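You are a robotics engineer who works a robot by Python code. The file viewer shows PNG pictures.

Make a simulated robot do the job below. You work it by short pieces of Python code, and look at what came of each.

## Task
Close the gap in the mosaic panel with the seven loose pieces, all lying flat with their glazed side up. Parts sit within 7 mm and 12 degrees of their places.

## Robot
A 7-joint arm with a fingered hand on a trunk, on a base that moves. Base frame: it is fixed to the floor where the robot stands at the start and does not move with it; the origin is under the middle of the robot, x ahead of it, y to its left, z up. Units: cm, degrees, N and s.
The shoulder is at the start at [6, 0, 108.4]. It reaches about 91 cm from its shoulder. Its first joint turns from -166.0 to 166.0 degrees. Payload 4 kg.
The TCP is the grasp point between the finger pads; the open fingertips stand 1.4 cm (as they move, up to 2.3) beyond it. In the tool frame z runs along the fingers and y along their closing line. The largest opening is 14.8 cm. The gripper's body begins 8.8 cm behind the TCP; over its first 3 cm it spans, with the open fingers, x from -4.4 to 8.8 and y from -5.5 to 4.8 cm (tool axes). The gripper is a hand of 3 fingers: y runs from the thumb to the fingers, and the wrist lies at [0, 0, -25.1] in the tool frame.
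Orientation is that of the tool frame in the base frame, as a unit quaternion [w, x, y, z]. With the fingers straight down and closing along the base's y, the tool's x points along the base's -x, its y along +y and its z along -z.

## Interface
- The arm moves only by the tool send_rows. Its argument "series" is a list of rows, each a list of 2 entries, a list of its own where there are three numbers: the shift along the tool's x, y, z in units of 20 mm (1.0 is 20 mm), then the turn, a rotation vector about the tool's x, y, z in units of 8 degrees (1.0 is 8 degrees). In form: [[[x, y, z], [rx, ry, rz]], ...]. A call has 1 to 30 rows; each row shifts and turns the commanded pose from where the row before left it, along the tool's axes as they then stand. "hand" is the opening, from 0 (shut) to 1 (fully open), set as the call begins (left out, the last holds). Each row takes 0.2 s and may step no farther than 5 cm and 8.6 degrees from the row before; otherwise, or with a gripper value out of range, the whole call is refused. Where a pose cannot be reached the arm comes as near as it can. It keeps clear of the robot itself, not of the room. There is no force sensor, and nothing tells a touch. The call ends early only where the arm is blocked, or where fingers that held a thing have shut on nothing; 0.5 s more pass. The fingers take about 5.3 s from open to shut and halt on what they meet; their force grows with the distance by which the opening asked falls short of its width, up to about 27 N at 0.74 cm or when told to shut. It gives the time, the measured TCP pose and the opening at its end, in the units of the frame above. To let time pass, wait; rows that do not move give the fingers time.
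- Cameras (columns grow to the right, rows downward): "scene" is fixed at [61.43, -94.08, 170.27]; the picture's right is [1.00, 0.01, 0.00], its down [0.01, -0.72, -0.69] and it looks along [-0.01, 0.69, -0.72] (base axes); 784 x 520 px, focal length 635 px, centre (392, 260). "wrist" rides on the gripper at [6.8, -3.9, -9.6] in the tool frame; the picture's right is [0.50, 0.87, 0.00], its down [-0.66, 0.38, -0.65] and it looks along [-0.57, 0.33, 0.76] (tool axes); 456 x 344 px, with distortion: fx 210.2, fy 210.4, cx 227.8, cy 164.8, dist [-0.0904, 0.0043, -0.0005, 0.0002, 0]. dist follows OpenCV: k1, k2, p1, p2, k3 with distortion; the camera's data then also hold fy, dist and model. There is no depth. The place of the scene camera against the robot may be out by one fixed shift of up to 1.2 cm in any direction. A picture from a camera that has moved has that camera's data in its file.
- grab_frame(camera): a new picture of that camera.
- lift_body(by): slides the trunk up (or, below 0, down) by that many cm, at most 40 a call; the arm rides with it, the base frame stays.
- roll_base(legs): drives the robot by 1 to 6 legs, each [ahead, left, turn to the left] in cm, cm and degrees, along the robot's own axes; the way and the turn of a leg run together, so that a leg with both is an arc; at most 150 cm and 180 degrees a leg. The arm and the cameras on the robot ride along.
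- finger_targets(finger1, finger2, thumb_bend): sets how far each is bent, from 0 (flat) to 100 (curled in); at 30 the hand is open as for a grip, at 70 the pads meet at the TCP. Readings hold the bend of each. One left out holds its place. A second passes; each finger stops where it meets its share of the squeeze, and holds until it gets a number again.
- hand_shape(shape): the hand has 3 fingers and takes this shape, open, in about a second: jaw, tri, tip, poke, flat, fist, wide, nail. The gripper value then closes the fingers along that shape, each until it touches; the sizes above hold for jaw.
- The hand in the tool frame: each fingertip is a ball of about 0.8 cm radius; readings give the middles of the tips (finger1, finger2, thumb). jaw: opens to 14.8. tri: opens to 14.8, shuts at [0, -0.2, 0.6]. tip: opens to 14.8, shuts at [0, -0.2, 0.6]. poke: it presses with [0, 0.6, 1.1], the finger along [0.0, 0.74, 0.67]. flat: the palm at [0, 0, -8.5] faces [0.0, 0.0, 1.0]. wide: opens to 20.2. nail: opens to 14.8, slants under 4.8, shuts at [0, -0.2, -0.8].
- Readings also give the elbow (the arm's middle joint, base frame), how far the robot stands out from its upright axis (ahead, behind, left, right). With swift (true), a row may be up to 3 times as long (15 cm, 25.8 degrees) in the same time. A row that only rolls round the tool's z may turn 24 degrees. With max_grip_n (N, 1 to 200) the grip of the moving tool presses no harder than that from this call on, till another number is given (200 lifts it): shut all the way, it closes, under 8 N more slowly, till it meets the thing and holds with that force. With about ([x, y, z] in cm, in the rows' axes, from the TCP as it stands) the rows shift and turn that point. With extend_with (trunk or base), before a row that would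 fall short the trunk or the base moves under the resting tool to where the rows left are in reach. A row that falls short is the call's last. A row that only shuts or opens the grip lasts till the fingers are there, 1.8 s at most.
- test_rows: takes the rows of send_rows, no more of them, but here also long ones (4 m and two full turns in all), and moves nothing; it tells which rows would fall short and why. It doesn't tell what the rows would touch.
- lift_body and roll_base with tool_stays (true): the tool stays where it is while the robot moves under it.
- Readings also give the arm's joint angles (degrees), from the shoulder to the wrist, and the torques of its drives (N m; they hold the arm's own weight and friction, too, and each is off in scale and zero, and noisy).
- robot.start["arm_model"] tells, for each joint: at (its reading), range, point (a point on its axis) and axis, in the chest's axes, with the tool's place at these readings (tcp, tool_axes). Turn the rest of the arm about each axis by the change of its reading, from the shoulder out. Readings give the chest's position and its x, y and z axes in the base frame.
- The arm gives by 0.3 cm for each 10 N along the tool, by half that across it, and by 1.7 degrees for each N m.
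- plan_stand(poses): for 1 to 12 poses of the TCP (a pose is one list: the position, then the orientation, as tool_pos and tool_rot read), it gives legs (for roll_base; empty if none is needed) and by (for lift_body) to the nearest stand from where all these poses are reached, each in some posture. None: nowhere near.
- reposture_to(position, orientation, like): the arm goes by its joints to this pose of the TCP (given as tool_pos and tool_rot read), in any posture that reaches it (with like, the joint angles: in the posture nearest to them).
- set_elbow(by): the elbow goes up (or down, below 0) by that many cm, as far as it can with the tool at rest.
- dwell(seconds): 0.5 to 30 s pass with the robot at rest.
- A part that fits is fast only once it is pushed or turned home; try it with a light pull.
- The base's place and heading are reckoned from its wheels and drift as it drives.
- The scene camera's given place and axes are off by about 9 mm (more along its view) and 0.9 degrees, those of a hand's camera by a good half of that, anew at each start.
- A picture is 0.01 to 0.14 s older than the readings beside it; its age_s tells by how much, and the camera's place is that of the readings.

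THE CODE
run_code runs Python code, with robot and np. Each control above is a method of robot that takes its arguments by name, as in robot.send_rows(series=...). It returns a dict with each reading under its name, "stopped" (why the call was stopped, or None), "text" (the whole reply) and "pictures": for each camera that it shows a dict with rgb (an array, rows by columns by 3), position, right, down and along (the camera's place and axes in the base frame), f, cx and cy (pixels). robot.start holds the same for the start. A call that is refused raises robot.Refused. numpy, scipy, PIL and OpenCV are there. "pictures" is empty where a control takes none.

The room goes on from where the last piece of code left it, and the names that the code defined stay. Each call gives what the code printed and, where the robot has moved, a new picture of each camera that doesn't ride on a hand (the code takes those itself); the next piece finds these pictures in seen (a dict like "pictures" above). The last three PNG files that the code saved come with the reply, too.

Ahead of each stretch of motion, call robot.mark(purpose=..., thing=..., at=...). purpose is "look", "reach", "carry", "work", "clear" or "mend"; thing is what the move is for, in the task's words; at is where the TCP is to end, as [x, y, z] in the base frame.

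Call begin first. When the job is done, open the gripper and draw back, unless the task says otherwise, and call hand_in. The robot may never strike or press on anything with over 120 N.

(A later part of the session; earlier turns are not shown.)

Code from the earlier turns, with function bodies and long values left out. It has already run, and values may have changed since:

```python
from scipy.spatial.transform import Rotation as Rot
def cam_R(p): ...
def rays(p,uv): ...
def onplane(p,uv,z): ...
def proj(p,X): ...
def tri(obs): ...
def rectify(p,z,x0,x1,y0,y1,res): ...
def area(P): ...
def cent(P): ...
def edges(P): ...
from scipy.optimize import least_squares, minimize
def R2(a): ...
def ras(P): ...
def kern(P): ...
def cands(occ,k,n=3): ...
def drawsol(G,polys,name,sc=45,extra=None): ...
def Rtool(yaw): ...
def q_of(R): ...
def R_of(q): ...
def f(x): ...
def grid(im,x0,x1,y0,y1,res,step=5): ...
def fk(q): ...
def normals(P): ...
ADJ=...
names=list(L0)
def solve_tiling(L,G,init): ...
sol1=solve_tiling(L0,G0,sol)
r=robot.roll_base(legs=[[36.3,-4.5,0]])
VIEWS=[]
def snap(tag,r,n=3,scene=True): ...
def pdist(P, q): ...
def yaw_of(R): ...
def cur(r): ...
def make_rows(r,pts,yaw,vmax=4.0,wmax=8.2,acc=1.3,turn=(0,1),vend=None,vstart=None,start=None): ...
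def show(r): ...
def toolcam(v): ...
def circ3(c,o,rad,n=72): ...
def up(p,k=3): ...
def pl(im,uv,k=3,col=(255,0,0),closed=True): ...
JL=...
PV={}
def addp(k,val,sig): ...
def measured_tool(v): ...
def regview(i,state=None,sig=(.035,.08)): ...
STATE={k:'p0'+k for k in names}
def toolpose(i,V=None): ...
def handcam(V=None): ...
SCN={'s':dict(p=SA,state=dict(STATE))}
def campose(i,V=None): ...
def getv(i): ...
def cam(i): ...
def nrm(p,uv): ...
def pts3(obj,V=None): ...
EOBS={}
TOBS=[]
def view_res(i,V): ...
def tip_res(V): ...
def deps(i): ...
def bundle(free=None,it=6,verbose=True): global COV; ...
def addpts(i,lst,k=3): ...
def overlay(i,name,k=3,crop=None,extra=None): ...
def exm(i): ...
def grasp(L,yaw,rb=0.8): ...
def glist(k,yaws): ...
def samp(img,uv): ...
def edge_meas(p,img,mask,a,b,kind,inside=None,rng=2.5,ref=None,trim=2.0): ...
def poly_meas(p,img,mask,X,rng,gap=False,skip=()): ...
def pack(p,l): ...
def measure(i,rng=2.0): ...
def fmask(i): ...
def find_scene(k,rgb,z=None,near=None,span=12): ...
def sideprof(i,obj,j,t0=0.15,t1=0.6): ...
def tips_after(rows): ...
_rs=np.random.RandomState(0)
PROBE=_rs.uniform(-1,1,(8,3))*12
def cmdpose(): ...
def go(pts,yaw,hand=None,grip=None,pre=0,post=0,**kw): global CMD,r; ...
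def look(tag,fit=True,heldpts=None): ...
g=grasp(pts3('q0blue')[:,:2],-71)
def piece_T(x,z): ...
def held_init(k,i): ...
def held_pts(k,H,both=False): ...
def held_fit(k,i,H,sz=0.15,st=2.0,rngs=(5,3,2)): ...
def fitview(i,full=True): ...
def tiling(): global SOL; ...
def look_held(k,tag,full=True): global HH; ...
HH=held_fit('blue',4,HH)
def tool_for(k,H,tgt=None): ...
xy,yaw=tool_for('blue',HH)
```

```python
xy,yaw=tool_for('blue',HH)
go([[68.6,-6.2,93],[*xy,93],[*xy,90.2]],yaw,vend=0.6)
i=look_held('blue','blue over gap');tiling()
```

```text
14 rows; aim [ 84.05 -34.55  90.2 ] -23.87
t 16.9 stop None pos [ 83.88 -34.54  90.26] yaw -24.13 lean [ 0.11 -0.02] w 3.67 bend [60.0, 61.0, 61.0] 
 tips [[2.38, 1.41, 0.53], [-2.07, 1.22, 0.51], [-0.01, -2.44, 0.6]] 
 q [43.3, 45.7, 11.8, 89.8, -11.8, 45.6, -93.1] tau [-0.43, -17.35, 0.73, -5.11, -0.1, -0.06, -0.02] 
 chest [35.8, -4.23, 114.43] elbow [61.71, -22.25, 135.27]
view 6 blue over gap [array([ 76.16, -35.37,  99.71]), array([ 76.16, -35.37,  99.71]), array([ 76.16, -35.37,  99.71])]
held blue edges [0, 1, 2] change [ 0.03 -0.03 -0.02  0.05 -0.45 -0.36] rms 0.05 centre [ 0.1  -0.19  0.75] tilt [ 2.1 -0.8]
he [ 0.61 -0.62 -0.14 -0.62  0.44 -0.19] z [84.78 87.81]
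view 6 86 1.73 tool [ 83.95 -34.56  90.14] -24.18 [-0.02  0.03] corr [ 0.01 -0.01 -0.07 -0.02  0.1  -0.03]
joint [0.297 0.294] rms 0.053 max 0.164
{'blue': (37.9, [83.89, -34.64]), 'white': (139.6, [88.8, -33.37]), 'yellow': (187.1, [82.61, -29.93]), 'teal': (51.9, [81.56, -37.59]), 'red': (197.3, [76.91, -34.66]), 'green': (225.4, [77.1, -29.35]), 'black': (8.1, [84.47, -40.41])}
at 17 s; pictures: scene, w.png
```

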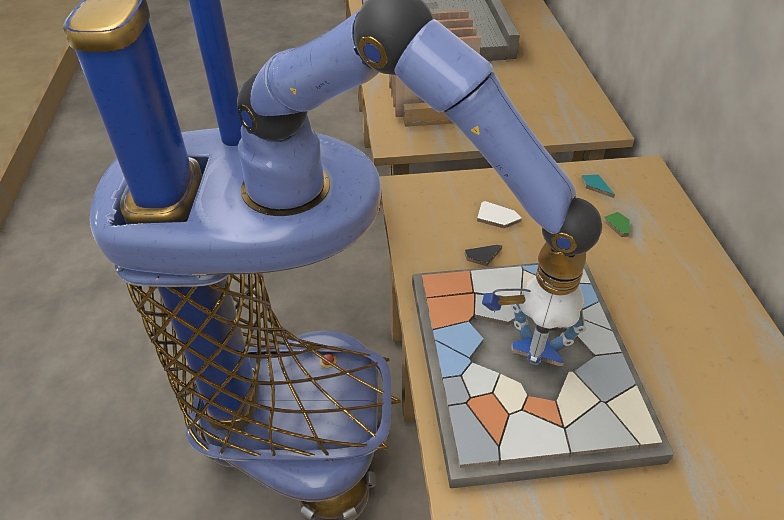

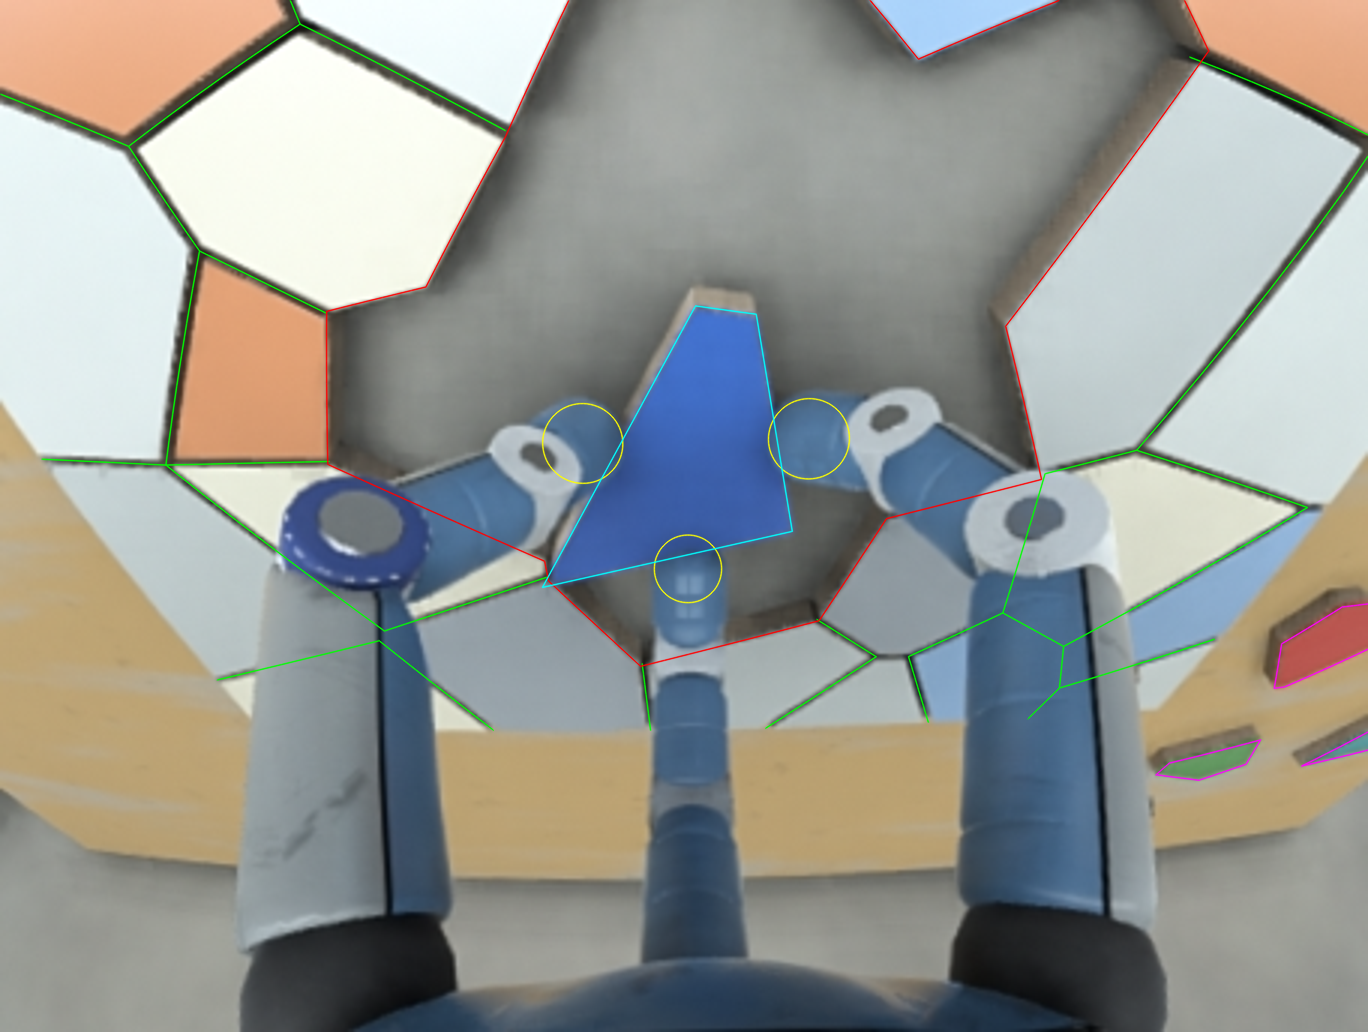

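```python
Jn=np.array([PV['J'][j] for ab in JL for j in ab]);JL=[(2*j,2*j+1) for j in range(len(JL))];addp('J',Jn,0.3)
def measure(i,rng=2.0):
    p=cam(i);img=p['rgb'].astype(float);mask=fmask(i);E={}
    X=pts3('J');l=[]
    for a,b in JL:
        A,B=X[a],X[b];d=(B-A)/np.linalg.norm(B-A);n=np.array([d[1],-d[0],0]);M=(A+B)/2
        q=proj(p,[M,M+d*0.3,M+n*0.3])
        if (q<-900).any(): continue
        t=q[1]-q[0];t/=np.linalg.norm(t);u=q[2]-q[0];w=abs(t[0]*u[1]-t[1]*u[0])
        if w<2:
            e=edge_meas(p,img,mask,A+d*.2,B-d*.2,'line',rng=rng+1,trim=2.5)
            if e is not None: l.append((a,b,*e))
        else:
            es=[edge_meas(p,img,mask,A+d*.35+n*.15*sg,B-d*.35+n*.15*sg,'edge',n*sg,rng) for sg in (1,-1)]
            if es[0] is not None and es[1] is not None:
                Y=(onplane(p,es[0][0],A[2])+onplane(p,es[1][0],A[2]))/2;l.append((a,b,proj(p,Y),min(es[0][1],es[1][1])*0.9))
    if l and not getv(i).get('only'):E['J']=pack(p,l)
    for obj in ([] if getv(i).get('only') else ['G'])+list(getv(i)['state'].values()):
        l=poly_meas(p,img,mask,pts3(obj),rng,gap=obj=='G')
        if l:E[obj]=pack(p,l)
    EOBS[i]=E
SCN['s2']['only']=True
# nominal tip places in the calibration
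nom=lambda f_,rr,z:np.r_[rr*np.array([[.866,.5],[-.866,.5],[0,-1]])[f_],z]
for j,(f_,rr,z) in enumerate([(2,8.2,.6),(0,8.2,.6),(1,8.2,.6),(2,3.53,.57),(0,3.15,.55),(1,3.15,.55)]): TOBS[j]=(nom(f_,rr,z),TOBS[j][1])
for it in range(2):
    for j in list(EOBS): measure(j,2)
    bundle(it=3,verbose=it==1)
tiling()
def polys_sol(): return {k:PV['L'+k]@R2(a).T+c for k,(a,c) in SOL.items()}
def joints(d,only=None):
    d=dict(d,G=PV['G'])
    for (a,i_),(b,j) in ADJ:
        if a not in d or b not in d or (only and only not in (a,b)): continue
        A=d[a];B=d[b];n=normals(B)[j]*(-1 if b=='G' else 1);m=(B[j]+B[(j+1)%len(B)])/2
        print('%s%d-%s%d:'%(a,i_,b,j),[round(float((v-m)@n*10),1) for v in (A[i_],A[(i_+1)%len(A)])],end='  ')
    print()
joints(polys_sol());drawsol(PV['G'],polys_sol(),'a.png')
HH=held_fit('blue',6,HH);print(tool_for('blue',HH),toolpose(6)[0],yaw_of(toolpose(6)[1]),cmdpose()[0])
```

```text
{'s': (162, 0.81), 's2': (6, 1.59), 0: (122, 1.03), 1: (92, 0.94), 2: (98, 1.15), 3: (54, 0.33), 4: (46, 0.34), 5: (56, 0.44), 6: (82, 0.34), 'tips': (31, 0.5)}
he [ 0.64 -0.62 -0.11 -0.62  0.43 -0.17] +- [0.02 0.02 0.05 0.04 0.04 0.06]
sc [ 0.24  0.   -0.35  0.34  0.41 -0.58] +- [0.14 0.08 0.17 0.06 0.06 0.06]
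z [84.75 87.78] +- [0.05 0.05]
rb [0.88] +- [0.02]
joint [0.296 0.296] rms 0.053 max 0.157
{'blue': (38.0, [83.87, -34.62]), 'white': (139.7, [88.78, -33.36]), 'yellow': (187.2, [82.59, -29.92]), 'teal': (52.1, [81.55, -37.58]), 'red': (197.4, [76.9, -34.65]), 'green': (225.4, [77.08, -29.34]), 'black': (8.4, [84.45, -40.39])}
green0-G14: [4.2, 2.5]  green1-G15: [3.5, 2.3]  green2-G0: [3.1, 3.3]  red3-G1: [3.1, 2.7]  red5-G3: [2.9, 3.4]  teal3-G4: [3.3, 2.8]  black5-G5: [2.4, 3.0]  black0-G6: [2.6, 3.6]  black1-G7: [2.2, 3.1]  white5-G9: [2.9, 2.6]  white0-G10: [3.2, 2.7]  white1-G11: [3.0, 2.9]  yellow0-G12: [2.4, 3.9]  yellow1-G13: [2.9, 2.5]  green3-red2: [1.8, 4.5]  green4-yellow2: [2.8, 3.3]  red1-yellow3: [2.8, 3.0]  red0-blue3: [2.9, 3.4]  red6-teal2: [2.0, 3.7]  teal1-blue0: [2.9, 3.1]  teal0-black4: [2.2, 3.5]  blue1-white3: [3.4, 2.9]  blue2-yellow4: [2.4, 3.4]  yellow5-white2: [2.5, 2.9]  
held blue edges [0, 1, 2] change [ 0.03 -0.    0.02  0.06 -0.04  0.07] rms 0.08 centre [ 0.13 -0.2   0.77] tilt [ 2.2 -0.7]
(array([ 84.07026993, -34.49885118]), np.float64(-24.198903057078972)) [ 83.95293562 -34.56335995  90.1314018 ] -24.176178077190787 [ 84.02618738 -34.56228231  90.19409216]
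at 17 s; pictures: scene, a.png
```

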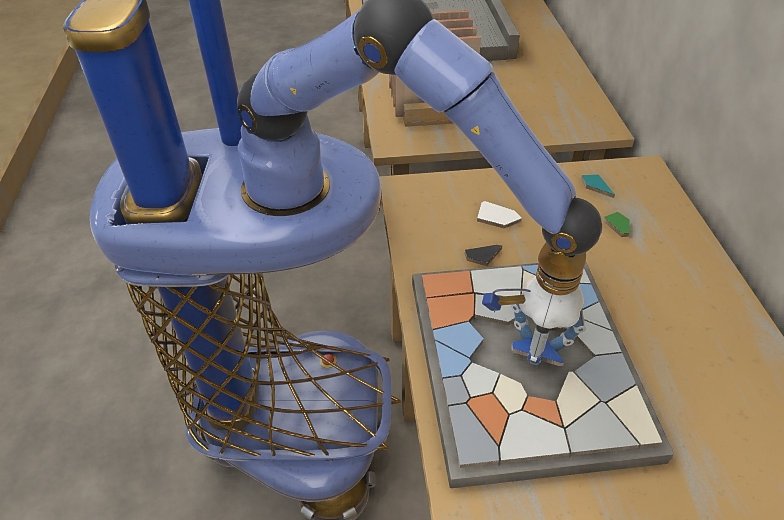

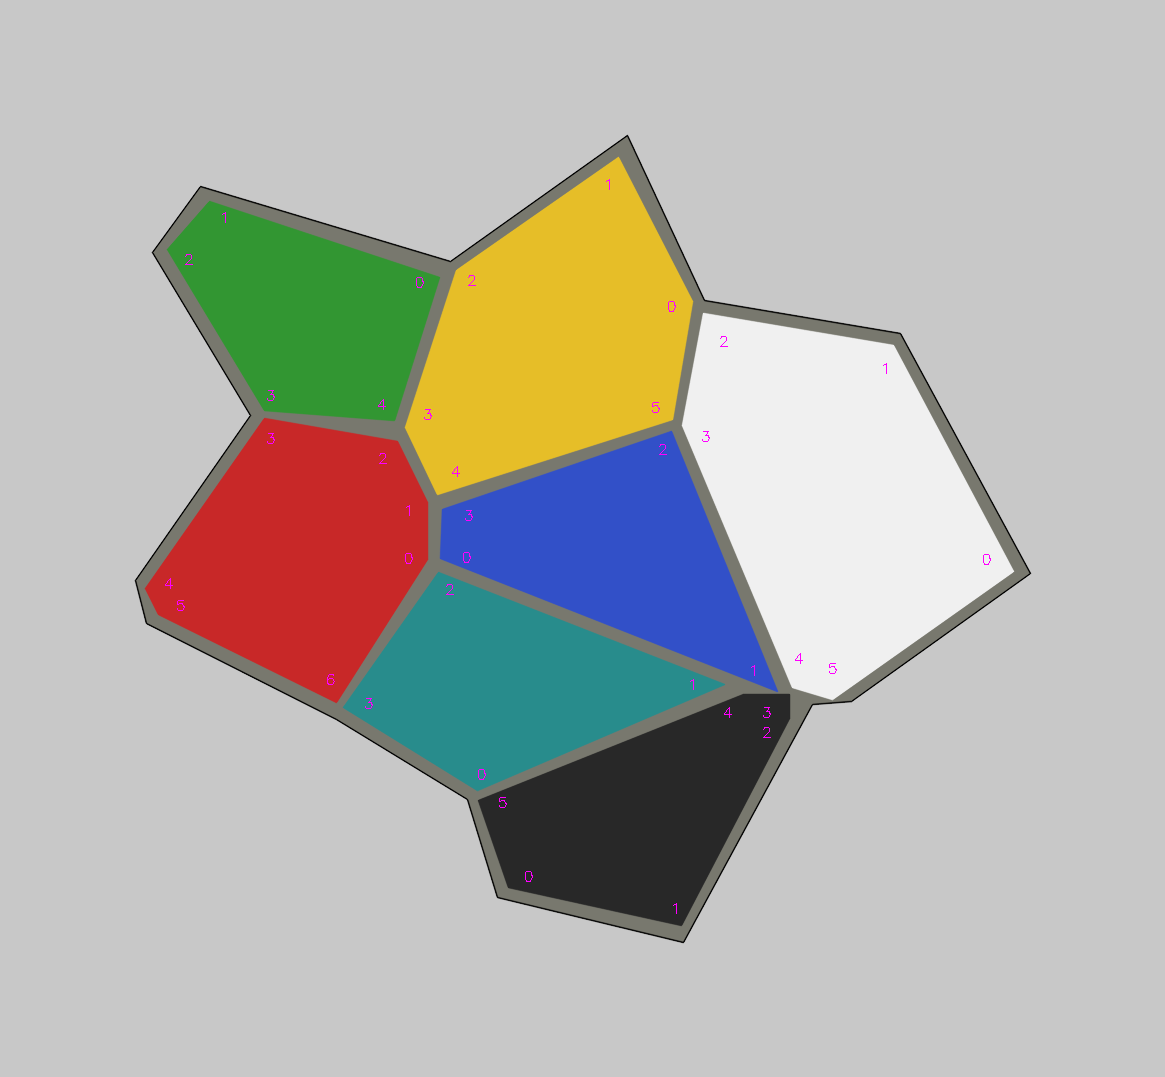

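```python
xy,yaw=tool_for('blue',HH)
go([[xy[0]+0.04,xy[1],88.47]],yaw+0.15,vend=0.3)
i=look_held('blue','blue down')
def held_world(k,i,H):
    P,R=toolpose(i);X=P+R.apply(held_pts(k,H));x=(R*H[1]).as_matrix()[:,0];c=P+R.apply(H[0])
    a=np.degrees(np.arctan2(x[1],x[0]))
    print(k,'centre',c.round(2),'off',(c[:2]-SOL[k][1]).round(2),'angle off',round((a-np.degrees(SOL[k][0])+180)%360-180,1),'corner z',X[:,2].round(2));return X,c,a
X,c,a=held_world('blue',i,HH)
```

```text
4 rows; aim [ 84.11 -34.5   88.47] -24.05
t 17.9 stop None pos [ 84.1  -34.55  88.44] yaw -24.13 lean [ 0.11 -0.02] w 3.67 bend [60.0, 61.0, 61.0] 
 tips [[2.38, 1.41, 0.53], [-2.07, 1.22, 0.51], [-0.01, -2.44, 0.6]] 
 q [42.9, 47.6, 11.4, 89.7, -12.2, 43.7, -92.6] tau [-0.73, -17.08, 0.71, -4.92, -0.05, -0.08, -0.05] 
 chest [35.8, -4.23, 114.43] elbow [62.47, -22.58, 134.43]
view 7 blue down [array([ 76.23, -35.32,  97.78]), array([ 76.23, -35.32,  97.78]), array([ 76.23, -35.32,  97.78])]
held blue edges [0, 1, 2] change [-0.    0.02 -0.   -0.23  0.38 -0.16] rms 0.07 centre [ 0.13 -0.18  0.76] tilt [ 1.8 -0.9]
he [ 0.64 -0.62 -0.12 -0.62  0.45 -0.15] z [84.73 87.76]
view 7 80 0.32 tool [ 84.07 -34.52  88.4 ] -24.17 [ 0.06 -0.03] corr [-0.01  0.02  0.07 -0.02 -0.01 -0.03]
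blue centre [ 83.88 -34.63  87.63] off [ 0.01 -0.  ] angle off 0.2 corner z [87.5  87.76 87.69 87.5 ]
at 18 s; pictures: scene, w.png
```

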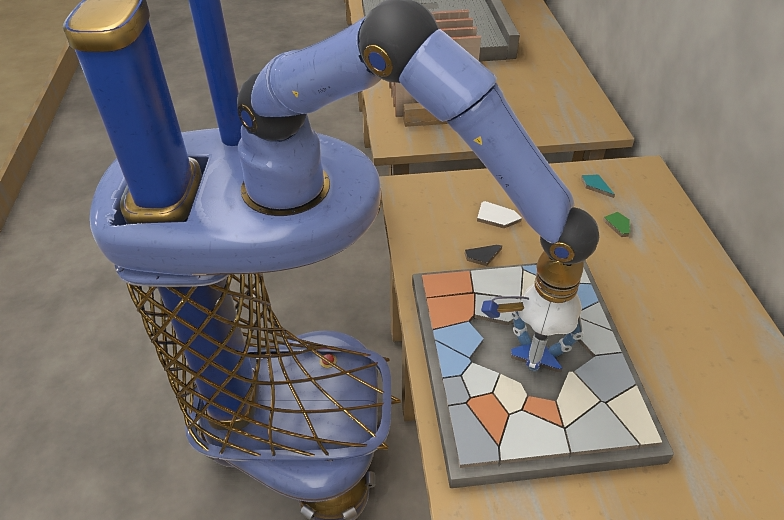

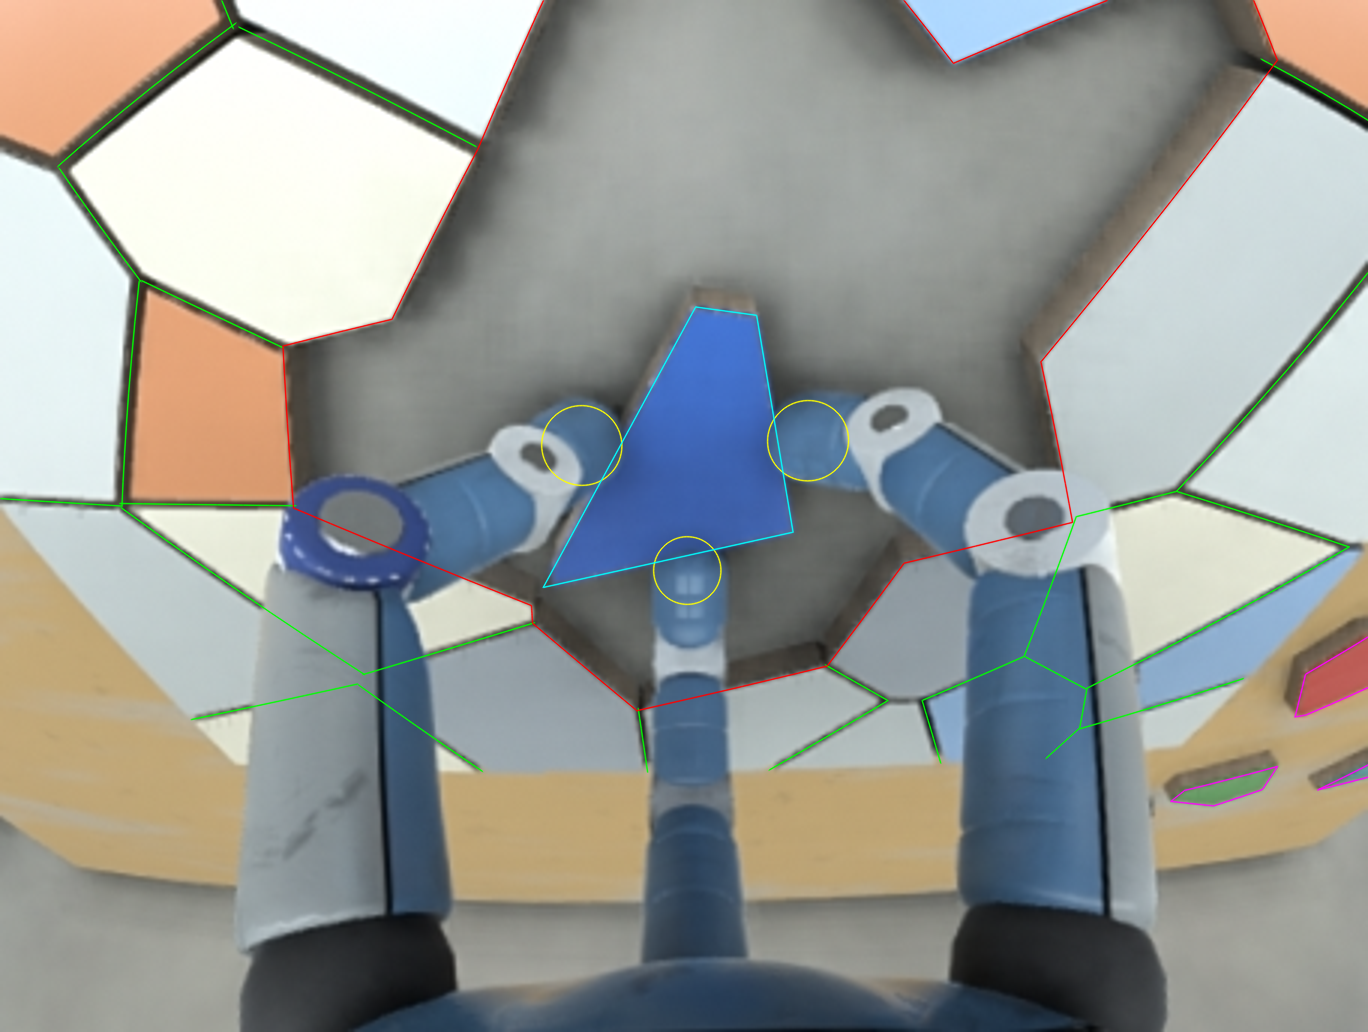

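```python
addp('dz',[0.0],0.05)
def hand_only(h,grip=None,n=1):
    global r
    a={} if grip is None else {'max_grip_n':grip}
    r=robot.send_rows(series=[[[0,0,0],[0,0,0]]]*n,hand=float(h),**a);show(r)
def report():
    for k in names:
        if STATE.get(k,'00')[1]=='1':
            x=PV[STATE[k]];print(k,'off mm',((x[:2]-SOL[k][1])*10).round(1),'deg',round((x[2]-np.degrees(SOL[k][0])+180)%360-180,1))
def released(k,c,a):
    addp('p1'+k,np.r_[c[:2],a],[2,2,10]);STATE[k]='p1'+k
    v=snap('released '+k,r);i=len(VIEWS)-1;regview(i)
    for rng in (5,3):
        measure(i,rng);bundle(free=['v%d'%i,'p1'+k],verbose=False)
    fitview(i);overlay(i,'w.png');tiling();report();print('dz',PV['dz']);return i
robot.mark(purpose='clear',thing='blue loose piece',at=CMD[0].round(2).tolist())
hand_only(0.36)
i=released('blue',c,a)
glist('black',range(-52,-38,2))
```

```text
t 19.4 stop None pos [ 84.11 -34.54  88.44] yaw -24.13 lean [ 0.11 -0.02] w 5.51 bend [55.0, 56.0, 55.0] 
 tips [[2.99, 1.81, 0.51], [-2.88, 1.69, 0.51], [0.06, -3.48, 0.61]] 
 q [42.9, 47.6, 11.4, 89.7, -12.2, 43.7, -92.6] tau [-0.31, -16.42, 1.09, -4.96, -0.05, 0.04, -0.07] 
 chest [35.8, -4.23, 114.43] elbow [62.47, -22.58, 134.43]
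view 8 released blue [array([ 76.24, -35.31,  97.78]), array([ 76.24, -35.31,  97.78]), array([ 76.24, -35.31,  97.78])]
he [ 0.64 -0.62 -0.12 -0.62  0.45 -0.15] z [84.73 87.75]
view 8 86 0.3 tool [ 84.08 -34.51  88.4 ] -24.17 [ 0.09 -0.02] corr [-0.01  0.02  0.06 -0.02 -0.03 -0.03]
joint [0.302 0.296] rms 0.049 max 0.143
{'blue': (37.9, [83.88, -34.65]), 'white': (139.6, [88.79, -33.36]), 'yellow': (187.3, [82.6, -29.93]), 'teal': (52.1, [81.55, -37.6]), 'red': (197.4, [76.89, -34.67]), 'green': (225.5, [77.08, -29.37]), 'black': (8.4, [84.45, -40.42])}
blue off mm [-0.5  0.3] deg 0.7
dz [-0.00920531]
   -52 [77.99 -9.59] 2.83 [  4. -15.  30.] 10.0 [4, 1, 0] 0.95
   -50 [78.05 -9.58] 2.82 [  2. -17.  28.] 7.6 [4, 1, 0] 1.09
   -48 [78.11 -9.56] 2.81 [  0. -19.  26.] 4.3 [4, 1, 0] 1.23
   -46 [78.17 -9.54] 2.81 [ -2. -21.  24.] 1.5 [4, 1, 0] 1.37
   -44 [78.23 -9.52] 2.81 [ -4. -23.  22.] 1.4 [4, 1, 0] 1.51
   -42 [78.29 -9.5 ] 2.81 [ -6. -25.  20.] 4.2 [4, 1, 0] 1.65
   -40 [78.35 -9.49] 2.82 [ -8. -27.  18.] 7.0 [4, 1, 0] 1.79
at 19 s; pictures: scene, w.png
```

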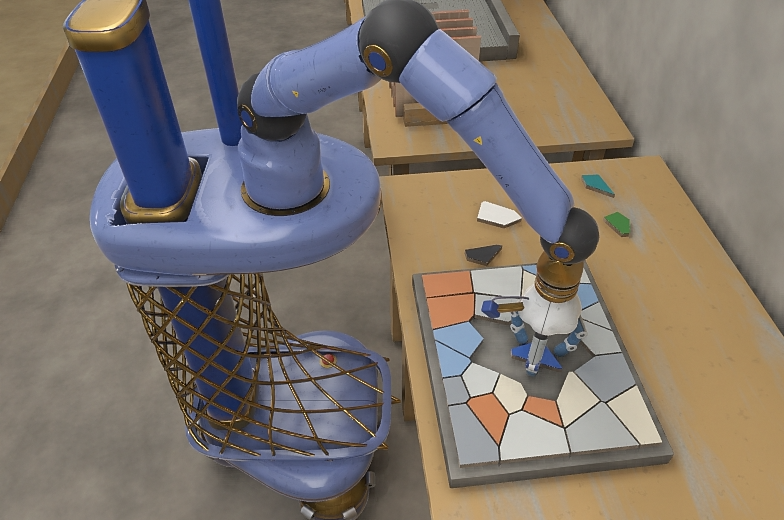

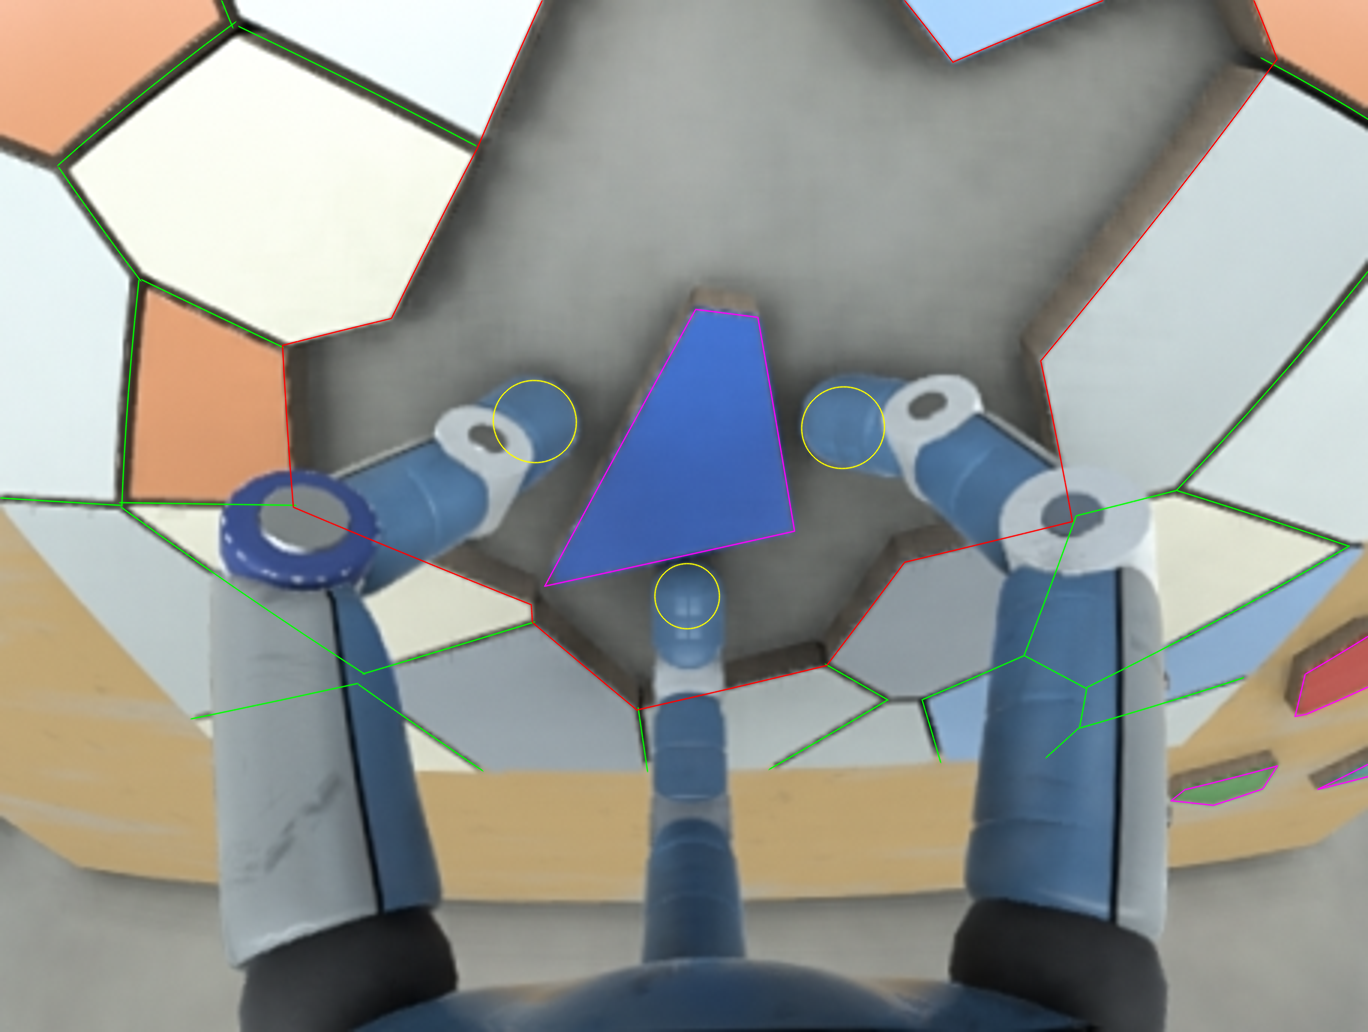

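```python
ZG=85.33
def reach(k,yaw,hand=None,zend=87.0,ztop=93.5,turn=(0.04,0.95)):
    g=grasp(pts3(STATE[k])[:,:2],yaw);P=CMD[0]
    robot.mark(purpose='reach',thing=k+' loose piece',at=[*g['c'].round(2).tolist(),ZG])
    go([[P[0],P[1],max(P[2]+0.5,89.6)],[P[0],P[1],ztop],[*g['c'],ztop],[*g['c'],zend+1],[*g['c'],zend]],yaw,hand=hand,turn=turn,vend=0.8)
    v=snap('over '+k,r);i=len(VIEWS)-1;regview(i);fitview(i);overlay(i,'w.png')
    print('edges seen',EOBS[i].get(STATE[k],[[]])[0][::2]);glist(k,range(int(yaw)-6,int(yaw)+7,2));return i
i=reach('black',-45)
```

```text
13 rows; aim [78.2  -9.53 87.  ] -45
t 22.5 stop None pos [78.24 -9.4  86.95] yaw -45.03 lean [ 0.11 -0.04] w 5.42 bend [55.0, 56.0, 55.0] 
 tips [[2.97, 1.62, 0.57], [-2.88, 1.69, 0.51], [0.0, -3.4, 0.6]] 
 q [13.2, 33.0, 6.6, 125.2, -9.8, 22.2, -44.1] tau [-0.15, -12.73, 0.35, -3.0, -0.09, -0.07, -0.06] 
 chest [35.8, -4.22, 114.43] elbow [62.45, -9.05, 140.56]
view 9 over black [array([70.72, -7.31, 96.32]), array([70.72, -7.31, 96.32]), array([70.72, -7.31, 96.32])]
he [ 0.65 -0.62 -0.13 -0.62  0.45 -0.15] z [84.72 87.75]
view 9 80 0.76 tool [78.2  -9.45 86.89] -45.09 [ 0.04 -0.08] corr [-0.08 -0.06  0.03 -0.04  0.04 -0.04]
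edges seen [0 1 2 3 4 5]
   -51 [78.05 -9.58] 2.81 [  3. -16.  29.] 8.4 [4, 1, 0] 1.03
   -49 [78.11 -9.56] 2.8 [  1. -18.  27.] 5.5 [4, 1, 0] 1.17
   -47 [78.16 -9.54] 2.79 [ -1. -20.  25.] 2.7 [4, 1, 0] 1.31
   -45 [78.22 -9.52] 2.79 [ -3. -22.  23.] 0.2 [4, 1, 0] 1.44
   -43 [78.28 -9.51] 2.79 [ -5. -24.  21.] 3.0 [4, 1, 0] 1.58
   -41 [78.34 -9.49] 2.8 [ -7. -26.  19.] 5.9 [4, 1, 0] 1.72
   -39 [78.4  -9.47] 2.81 [ -9. -28.  17.] 8.7 [4, 1, 0] 1.86
at 22 s; pictures: scene, w.png
```

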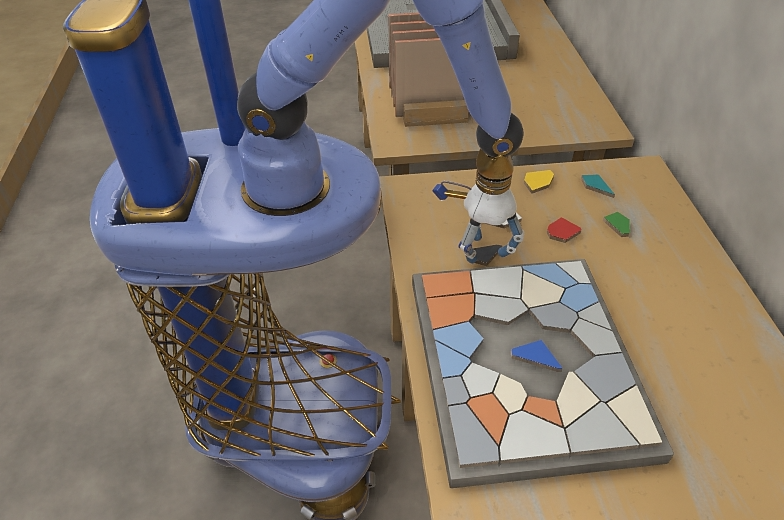

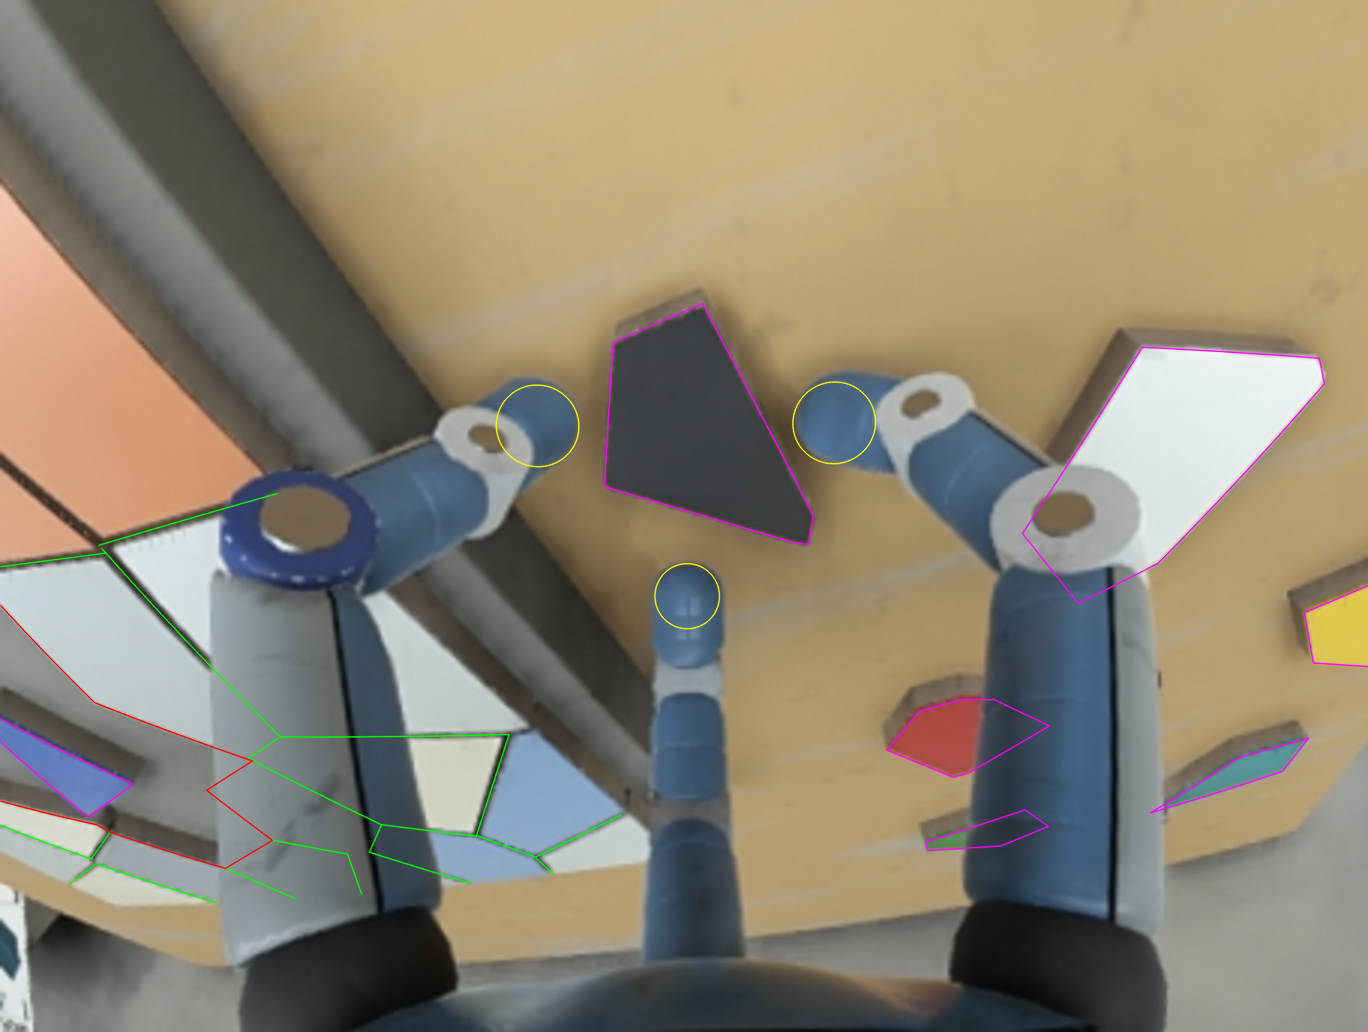

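```python
def pick(k,yaw,z=85.45):
    global HH
    g=grasp(pts3(STATE[k])[:,:2],yaw)
    go([[*g['c'],z]],yaw,vend=0.4)
    hand_only(0,8)
    v=snap('grip '+k,r);i=len(VIEWS)-1;regview(i);v['state'].pop(k)
    HH=held_init(k,i);HH=held_fit(k,i,HH,sz=0.05,st=0.5);fitview(i)
    HH=held_init(k,i);HH=held_fit(k,i,HH,sz=0.03,st=0.5);v['H']=HH
    STATE.pop(k);P,R=toolpose(i)
    overlay(i,'w.png',extra=lambda im,p,kk:pl(im,proj(p,P+R.apply(held_pts(k,HH))),kk,(0,255,255)))
    tiling();print(tool_for(k,HH));return i
i=pick('black',-45)
drawsol(PV['G'],polys_sol(),'a.png')
```

```text
4 rows; aim [78.22 -9.52 85.45] -45
t 23.6 stop None pos [78.16 -9.4  85.49] yaw -45.03 lean [0.15 0.06] w 5.42 bend [56.0, 56.0, 55.0] 
 tips [[2.97, 1.62, 0.57], [-2.88, 1.69, 0.51], [0.0, -3.4, 0.6]] 
 q [12.8, 35.3, 6.0, 125.1, -10.2, 20.0, -43.7] tau [0.28, -11.52, 0.26, -2.77, -0.05, 0.01, -0.13] 
 chest [35.79, -4.21, 114.43] elbow [63.59, -8.93, 139.66]
t 25.5 stop None pos [78.19 -9.48 85.47] yaw -45.03 lean [ 0.11 -0.04] w 3.74 bend [60.0, 61.0, 61.0] 
 tips [[2.26, 1.3, 0.52], [-2.26, 1.19, 0.48], [0.0, -2.4, 0.51]] 
 q [12.7, 35.4, 6.0, 125.1, -10.2, 19.9, -43.7] tau [-0.33, -12.45, 0.07, -2.76, -0.13, 0.07, -0.04] 
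 chest [35.8, -4.21, 114.43] elbow [63.59, -8.93, 139.66]
view 10 grip black [array([70.62, -7.43, 94.85]), array([70.62, -7.43, 94.85]), array([70.62, -7.43, 94.85])]
held black edges [0, 1, 3, 4, 5] change [-0.07  0.26  0.02 -0.07  0.27 -0.07] rms 0.51 centre [0.12 0.69 0.68] tilt [-0.3 -0. ]
he [ 0.66 -0.62 -0.13 -0.61  0.45 -0.13] z [84.73 87.75]
view 10 62 0.48 tool [78.15 -9.45 85.36] -45.06 [0.06 0.01] corr [-0.06  0.03 -0.02 -0.    0.02 -0.02]
held black edges [0, 1, 3, 4, 5] change [ 0.01  0.23  0.02  0.02  0.37 -0.03] rms 0.48 centre [0.14 0.68 0.65] tilt [-0.4  0.1]
joint [0.337 0.289] rms 0.045 max 0.14
{'blue': (38.0, [83.89, -34.71]), 'white': (139.7, [88.82, -33.37]), 'yellow': (187.4, [82.6, -29.94]), 'teal': (51.9, [81.51, -37.63]), 'red': (197.6, [76.86, -34.68]), 'green': (225.5, [77.07, -29.35]), 'black': (7.4, [84.47, -40.43])}
(array([ 84.1896623 , -41.06579933]), np.float64(-36.07691389681046))
at 26 s; pictures: scene, w.png, a.png
```

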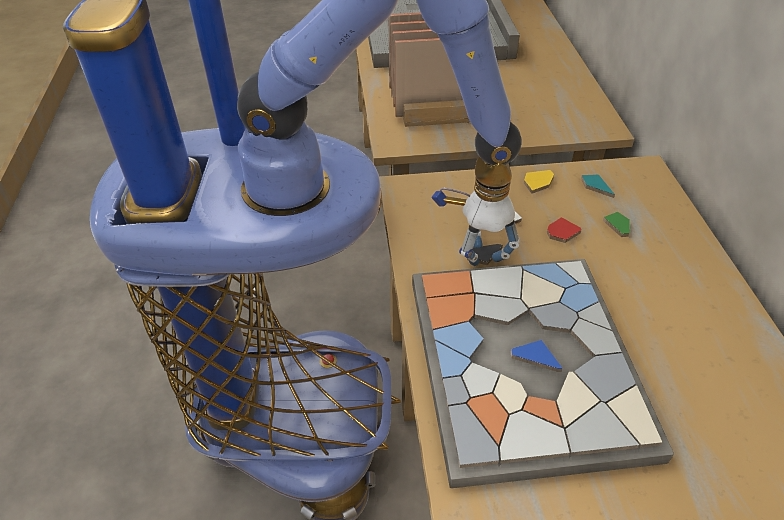

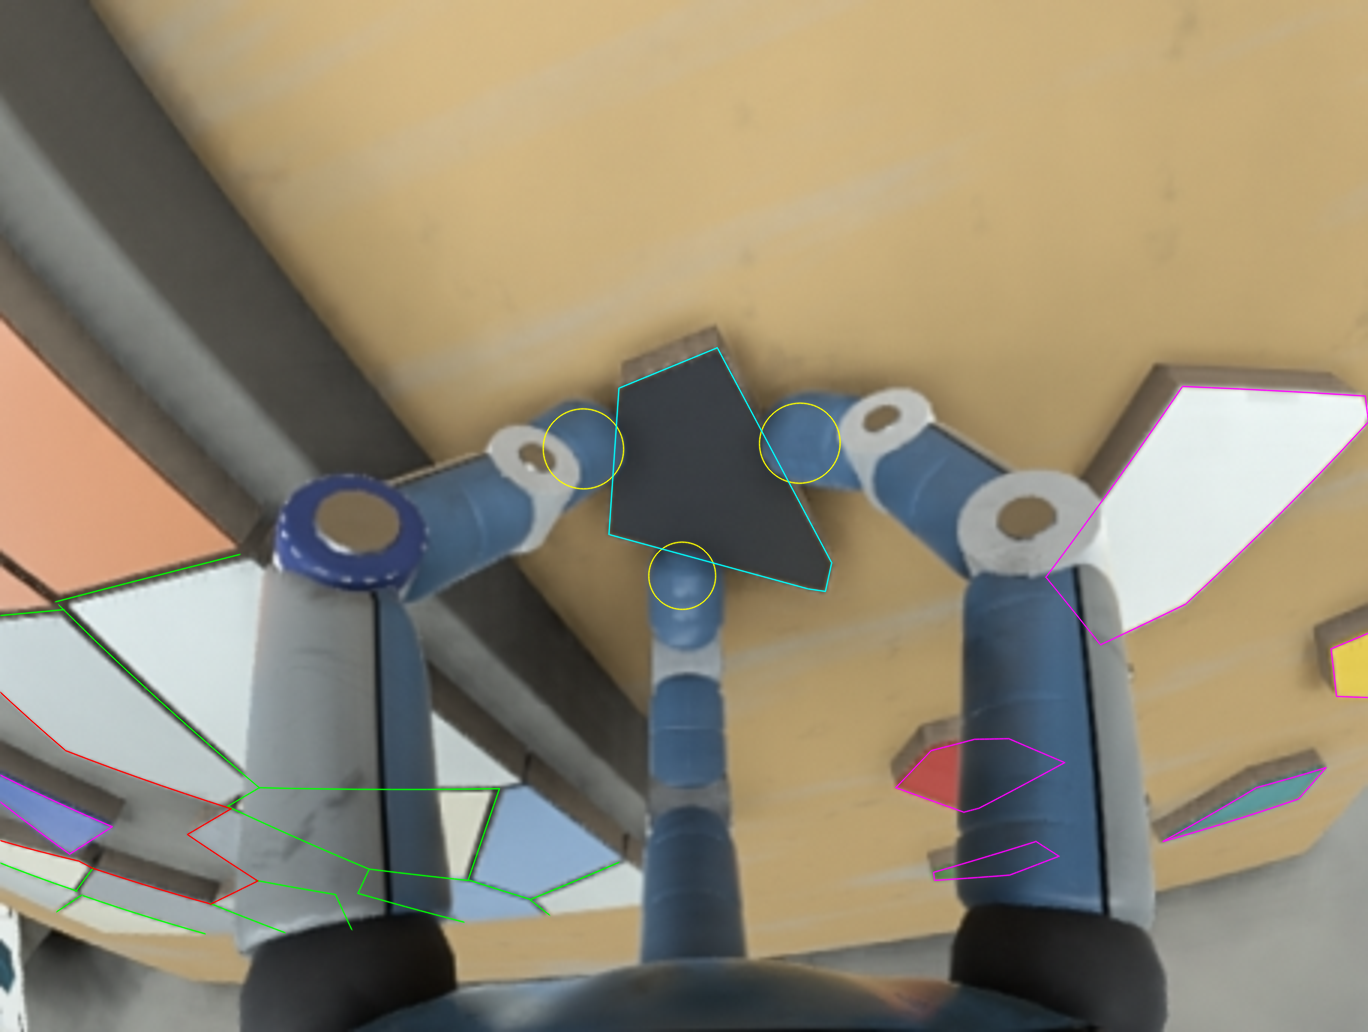

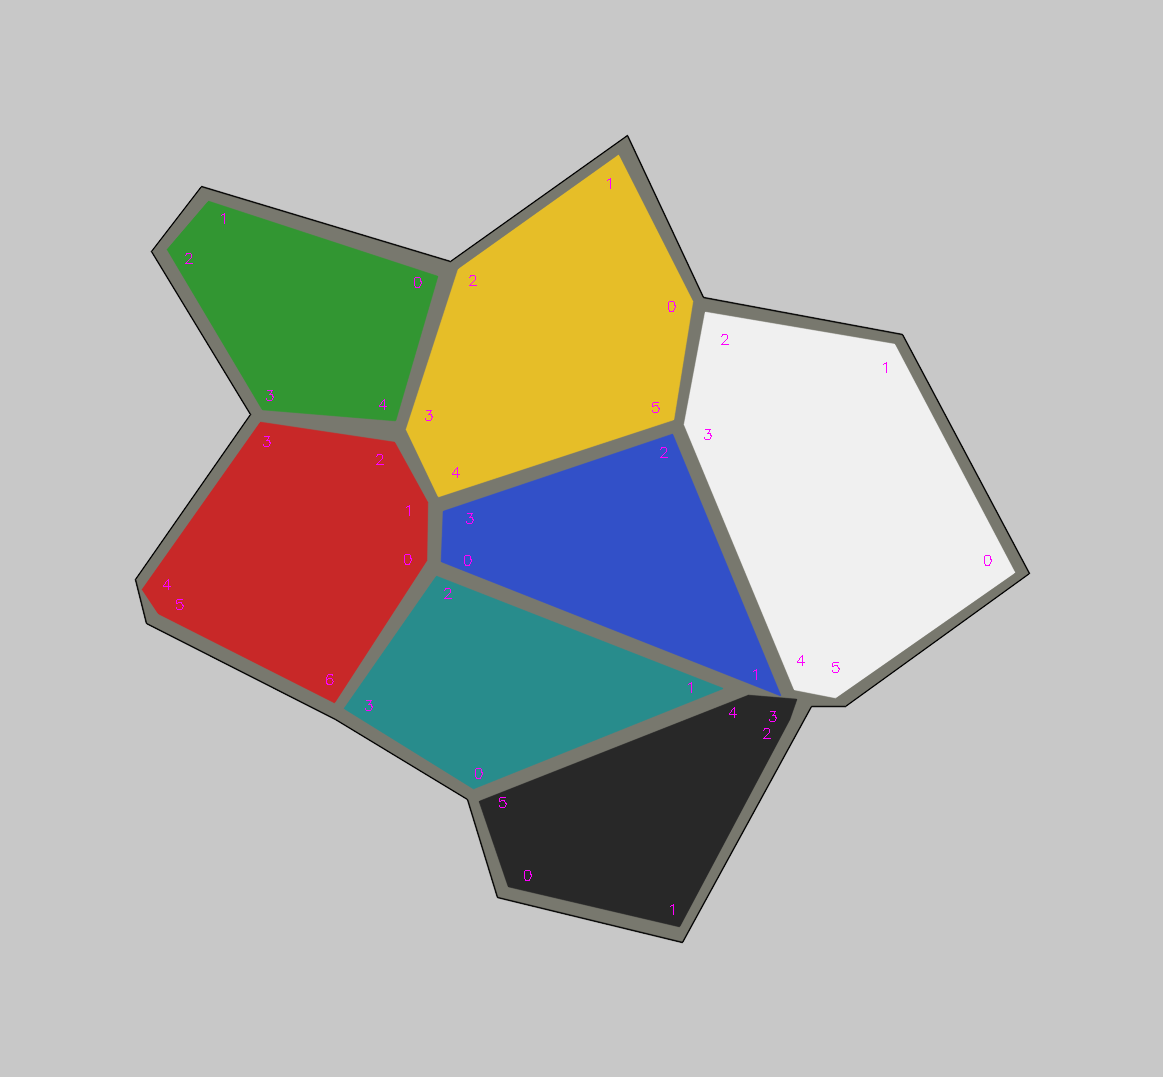

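```python
def carry(k,yaw_near,zend=90.0,ztop=93.5,turn=(0.03,0.97),**kw):
    xy,yaw=tool_for(k,HH);yaw+=360*np.round((yaw_near-yaw)/360);P=CMD[0]
    robot.mark(purpose='carry',thing=k+' loose piece',at=[*xy.round(2).tolist(),89.2])
    go([[P[0],P[1],87.5],[P[0],P[1],ztop],[*xy,ztop],[*xy,zend]],yaw,turn=turn,vstart=0.7,vend=0.7,**kw)
    i=look_held(k,k+' over gap');tiling();held_world(k,i,HH);return i
def placed_polys(): return {k:pts3(o)[:,:2] for k,o in STATE.items() if o[1]=='1'}
i=carry('black',-36)
X,c,a=held_world('black',i,HH);joints(dict(placed_polys(),black=X[:,:2]),'black')
```

```text
16 rows; aim [ 84.19 -41.07  90.  ] -36.08
t 29.0 stop None pos [ 84.31 -41.02  90.02] yaw -36.11 lean [-0.11  0.04] w 3.66 bend [60.0, 61.0, 61.0] 
 tips [[2.26, 1.3, 0.52], [-2.21, 1.33, 0.59], [0.0, -2.4, 0.51]] 
 q [46.1, 52.0, 9.6, 77.1, -9.7, 51.7, -88.5] tau [-0.82, -18.49, 0.57, -5.46, -0.14, -0.01, -0.04] 
 chest [35.81, -4.23, 114.43] elbow [62.07, -24.68, 132.54]
view 11 black over gap [array([ 76.52, -40.18,  99.38]), array([ 76.52, -40.18,  99.38]), array([ 76.52, -40.18,  99.38])]
held black edges [0, 1, 3, 4, 5] change [ 0.03 -0.   -0.01 -0.58  0.61 -0.54] rms 0.49 centre [0.17 0.68 0.64] tilt [-1.  -0.5]
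he [ 0.66 -0.62 -0.13 -0.62  0.44 -0.14] z [84.73 87.76]
view 11 66 0.42 tool [ 84.31 -41.04  89.89] -36.17 [-0.01 -0.01] corr [-0.01 -0.01 -0.03 -0.02 -0.05 -0.02]
joint [0.342 0.289] rms 0.045 max 0.139
{'blue': (38.1, [83.91, -34.7]), 'white': (139.9, [88.83, -33.36]), 'yellow': (187.5, [82.61, -29.93]), 'teal': (52.0, [81.53, -37.63]), 'red': (197.6, [76.87, -34.68]), 'green': (225.5, [77.07, -29.35]), 'black': (7.5, [84.48, -40.43])}
black centre [ 84.57 -40.4   89.25] off [0.09 0.04] angle off 0.4 corner z [89.24 89.19 89.25 89.26 89.27 89.28]
black centre [ 84.57 -40.4   89.25] off [0.09 0.04] angle off 0.4 corner z [89.24 89.19 89.25 89.26 89.27 89.28]
black5-G5: [3.3, 3.9]  black0-G6: [3.2, 3.8]  black1-G7: [1.6, 2.6]
at 29 s; pictures: scene, w.png
```

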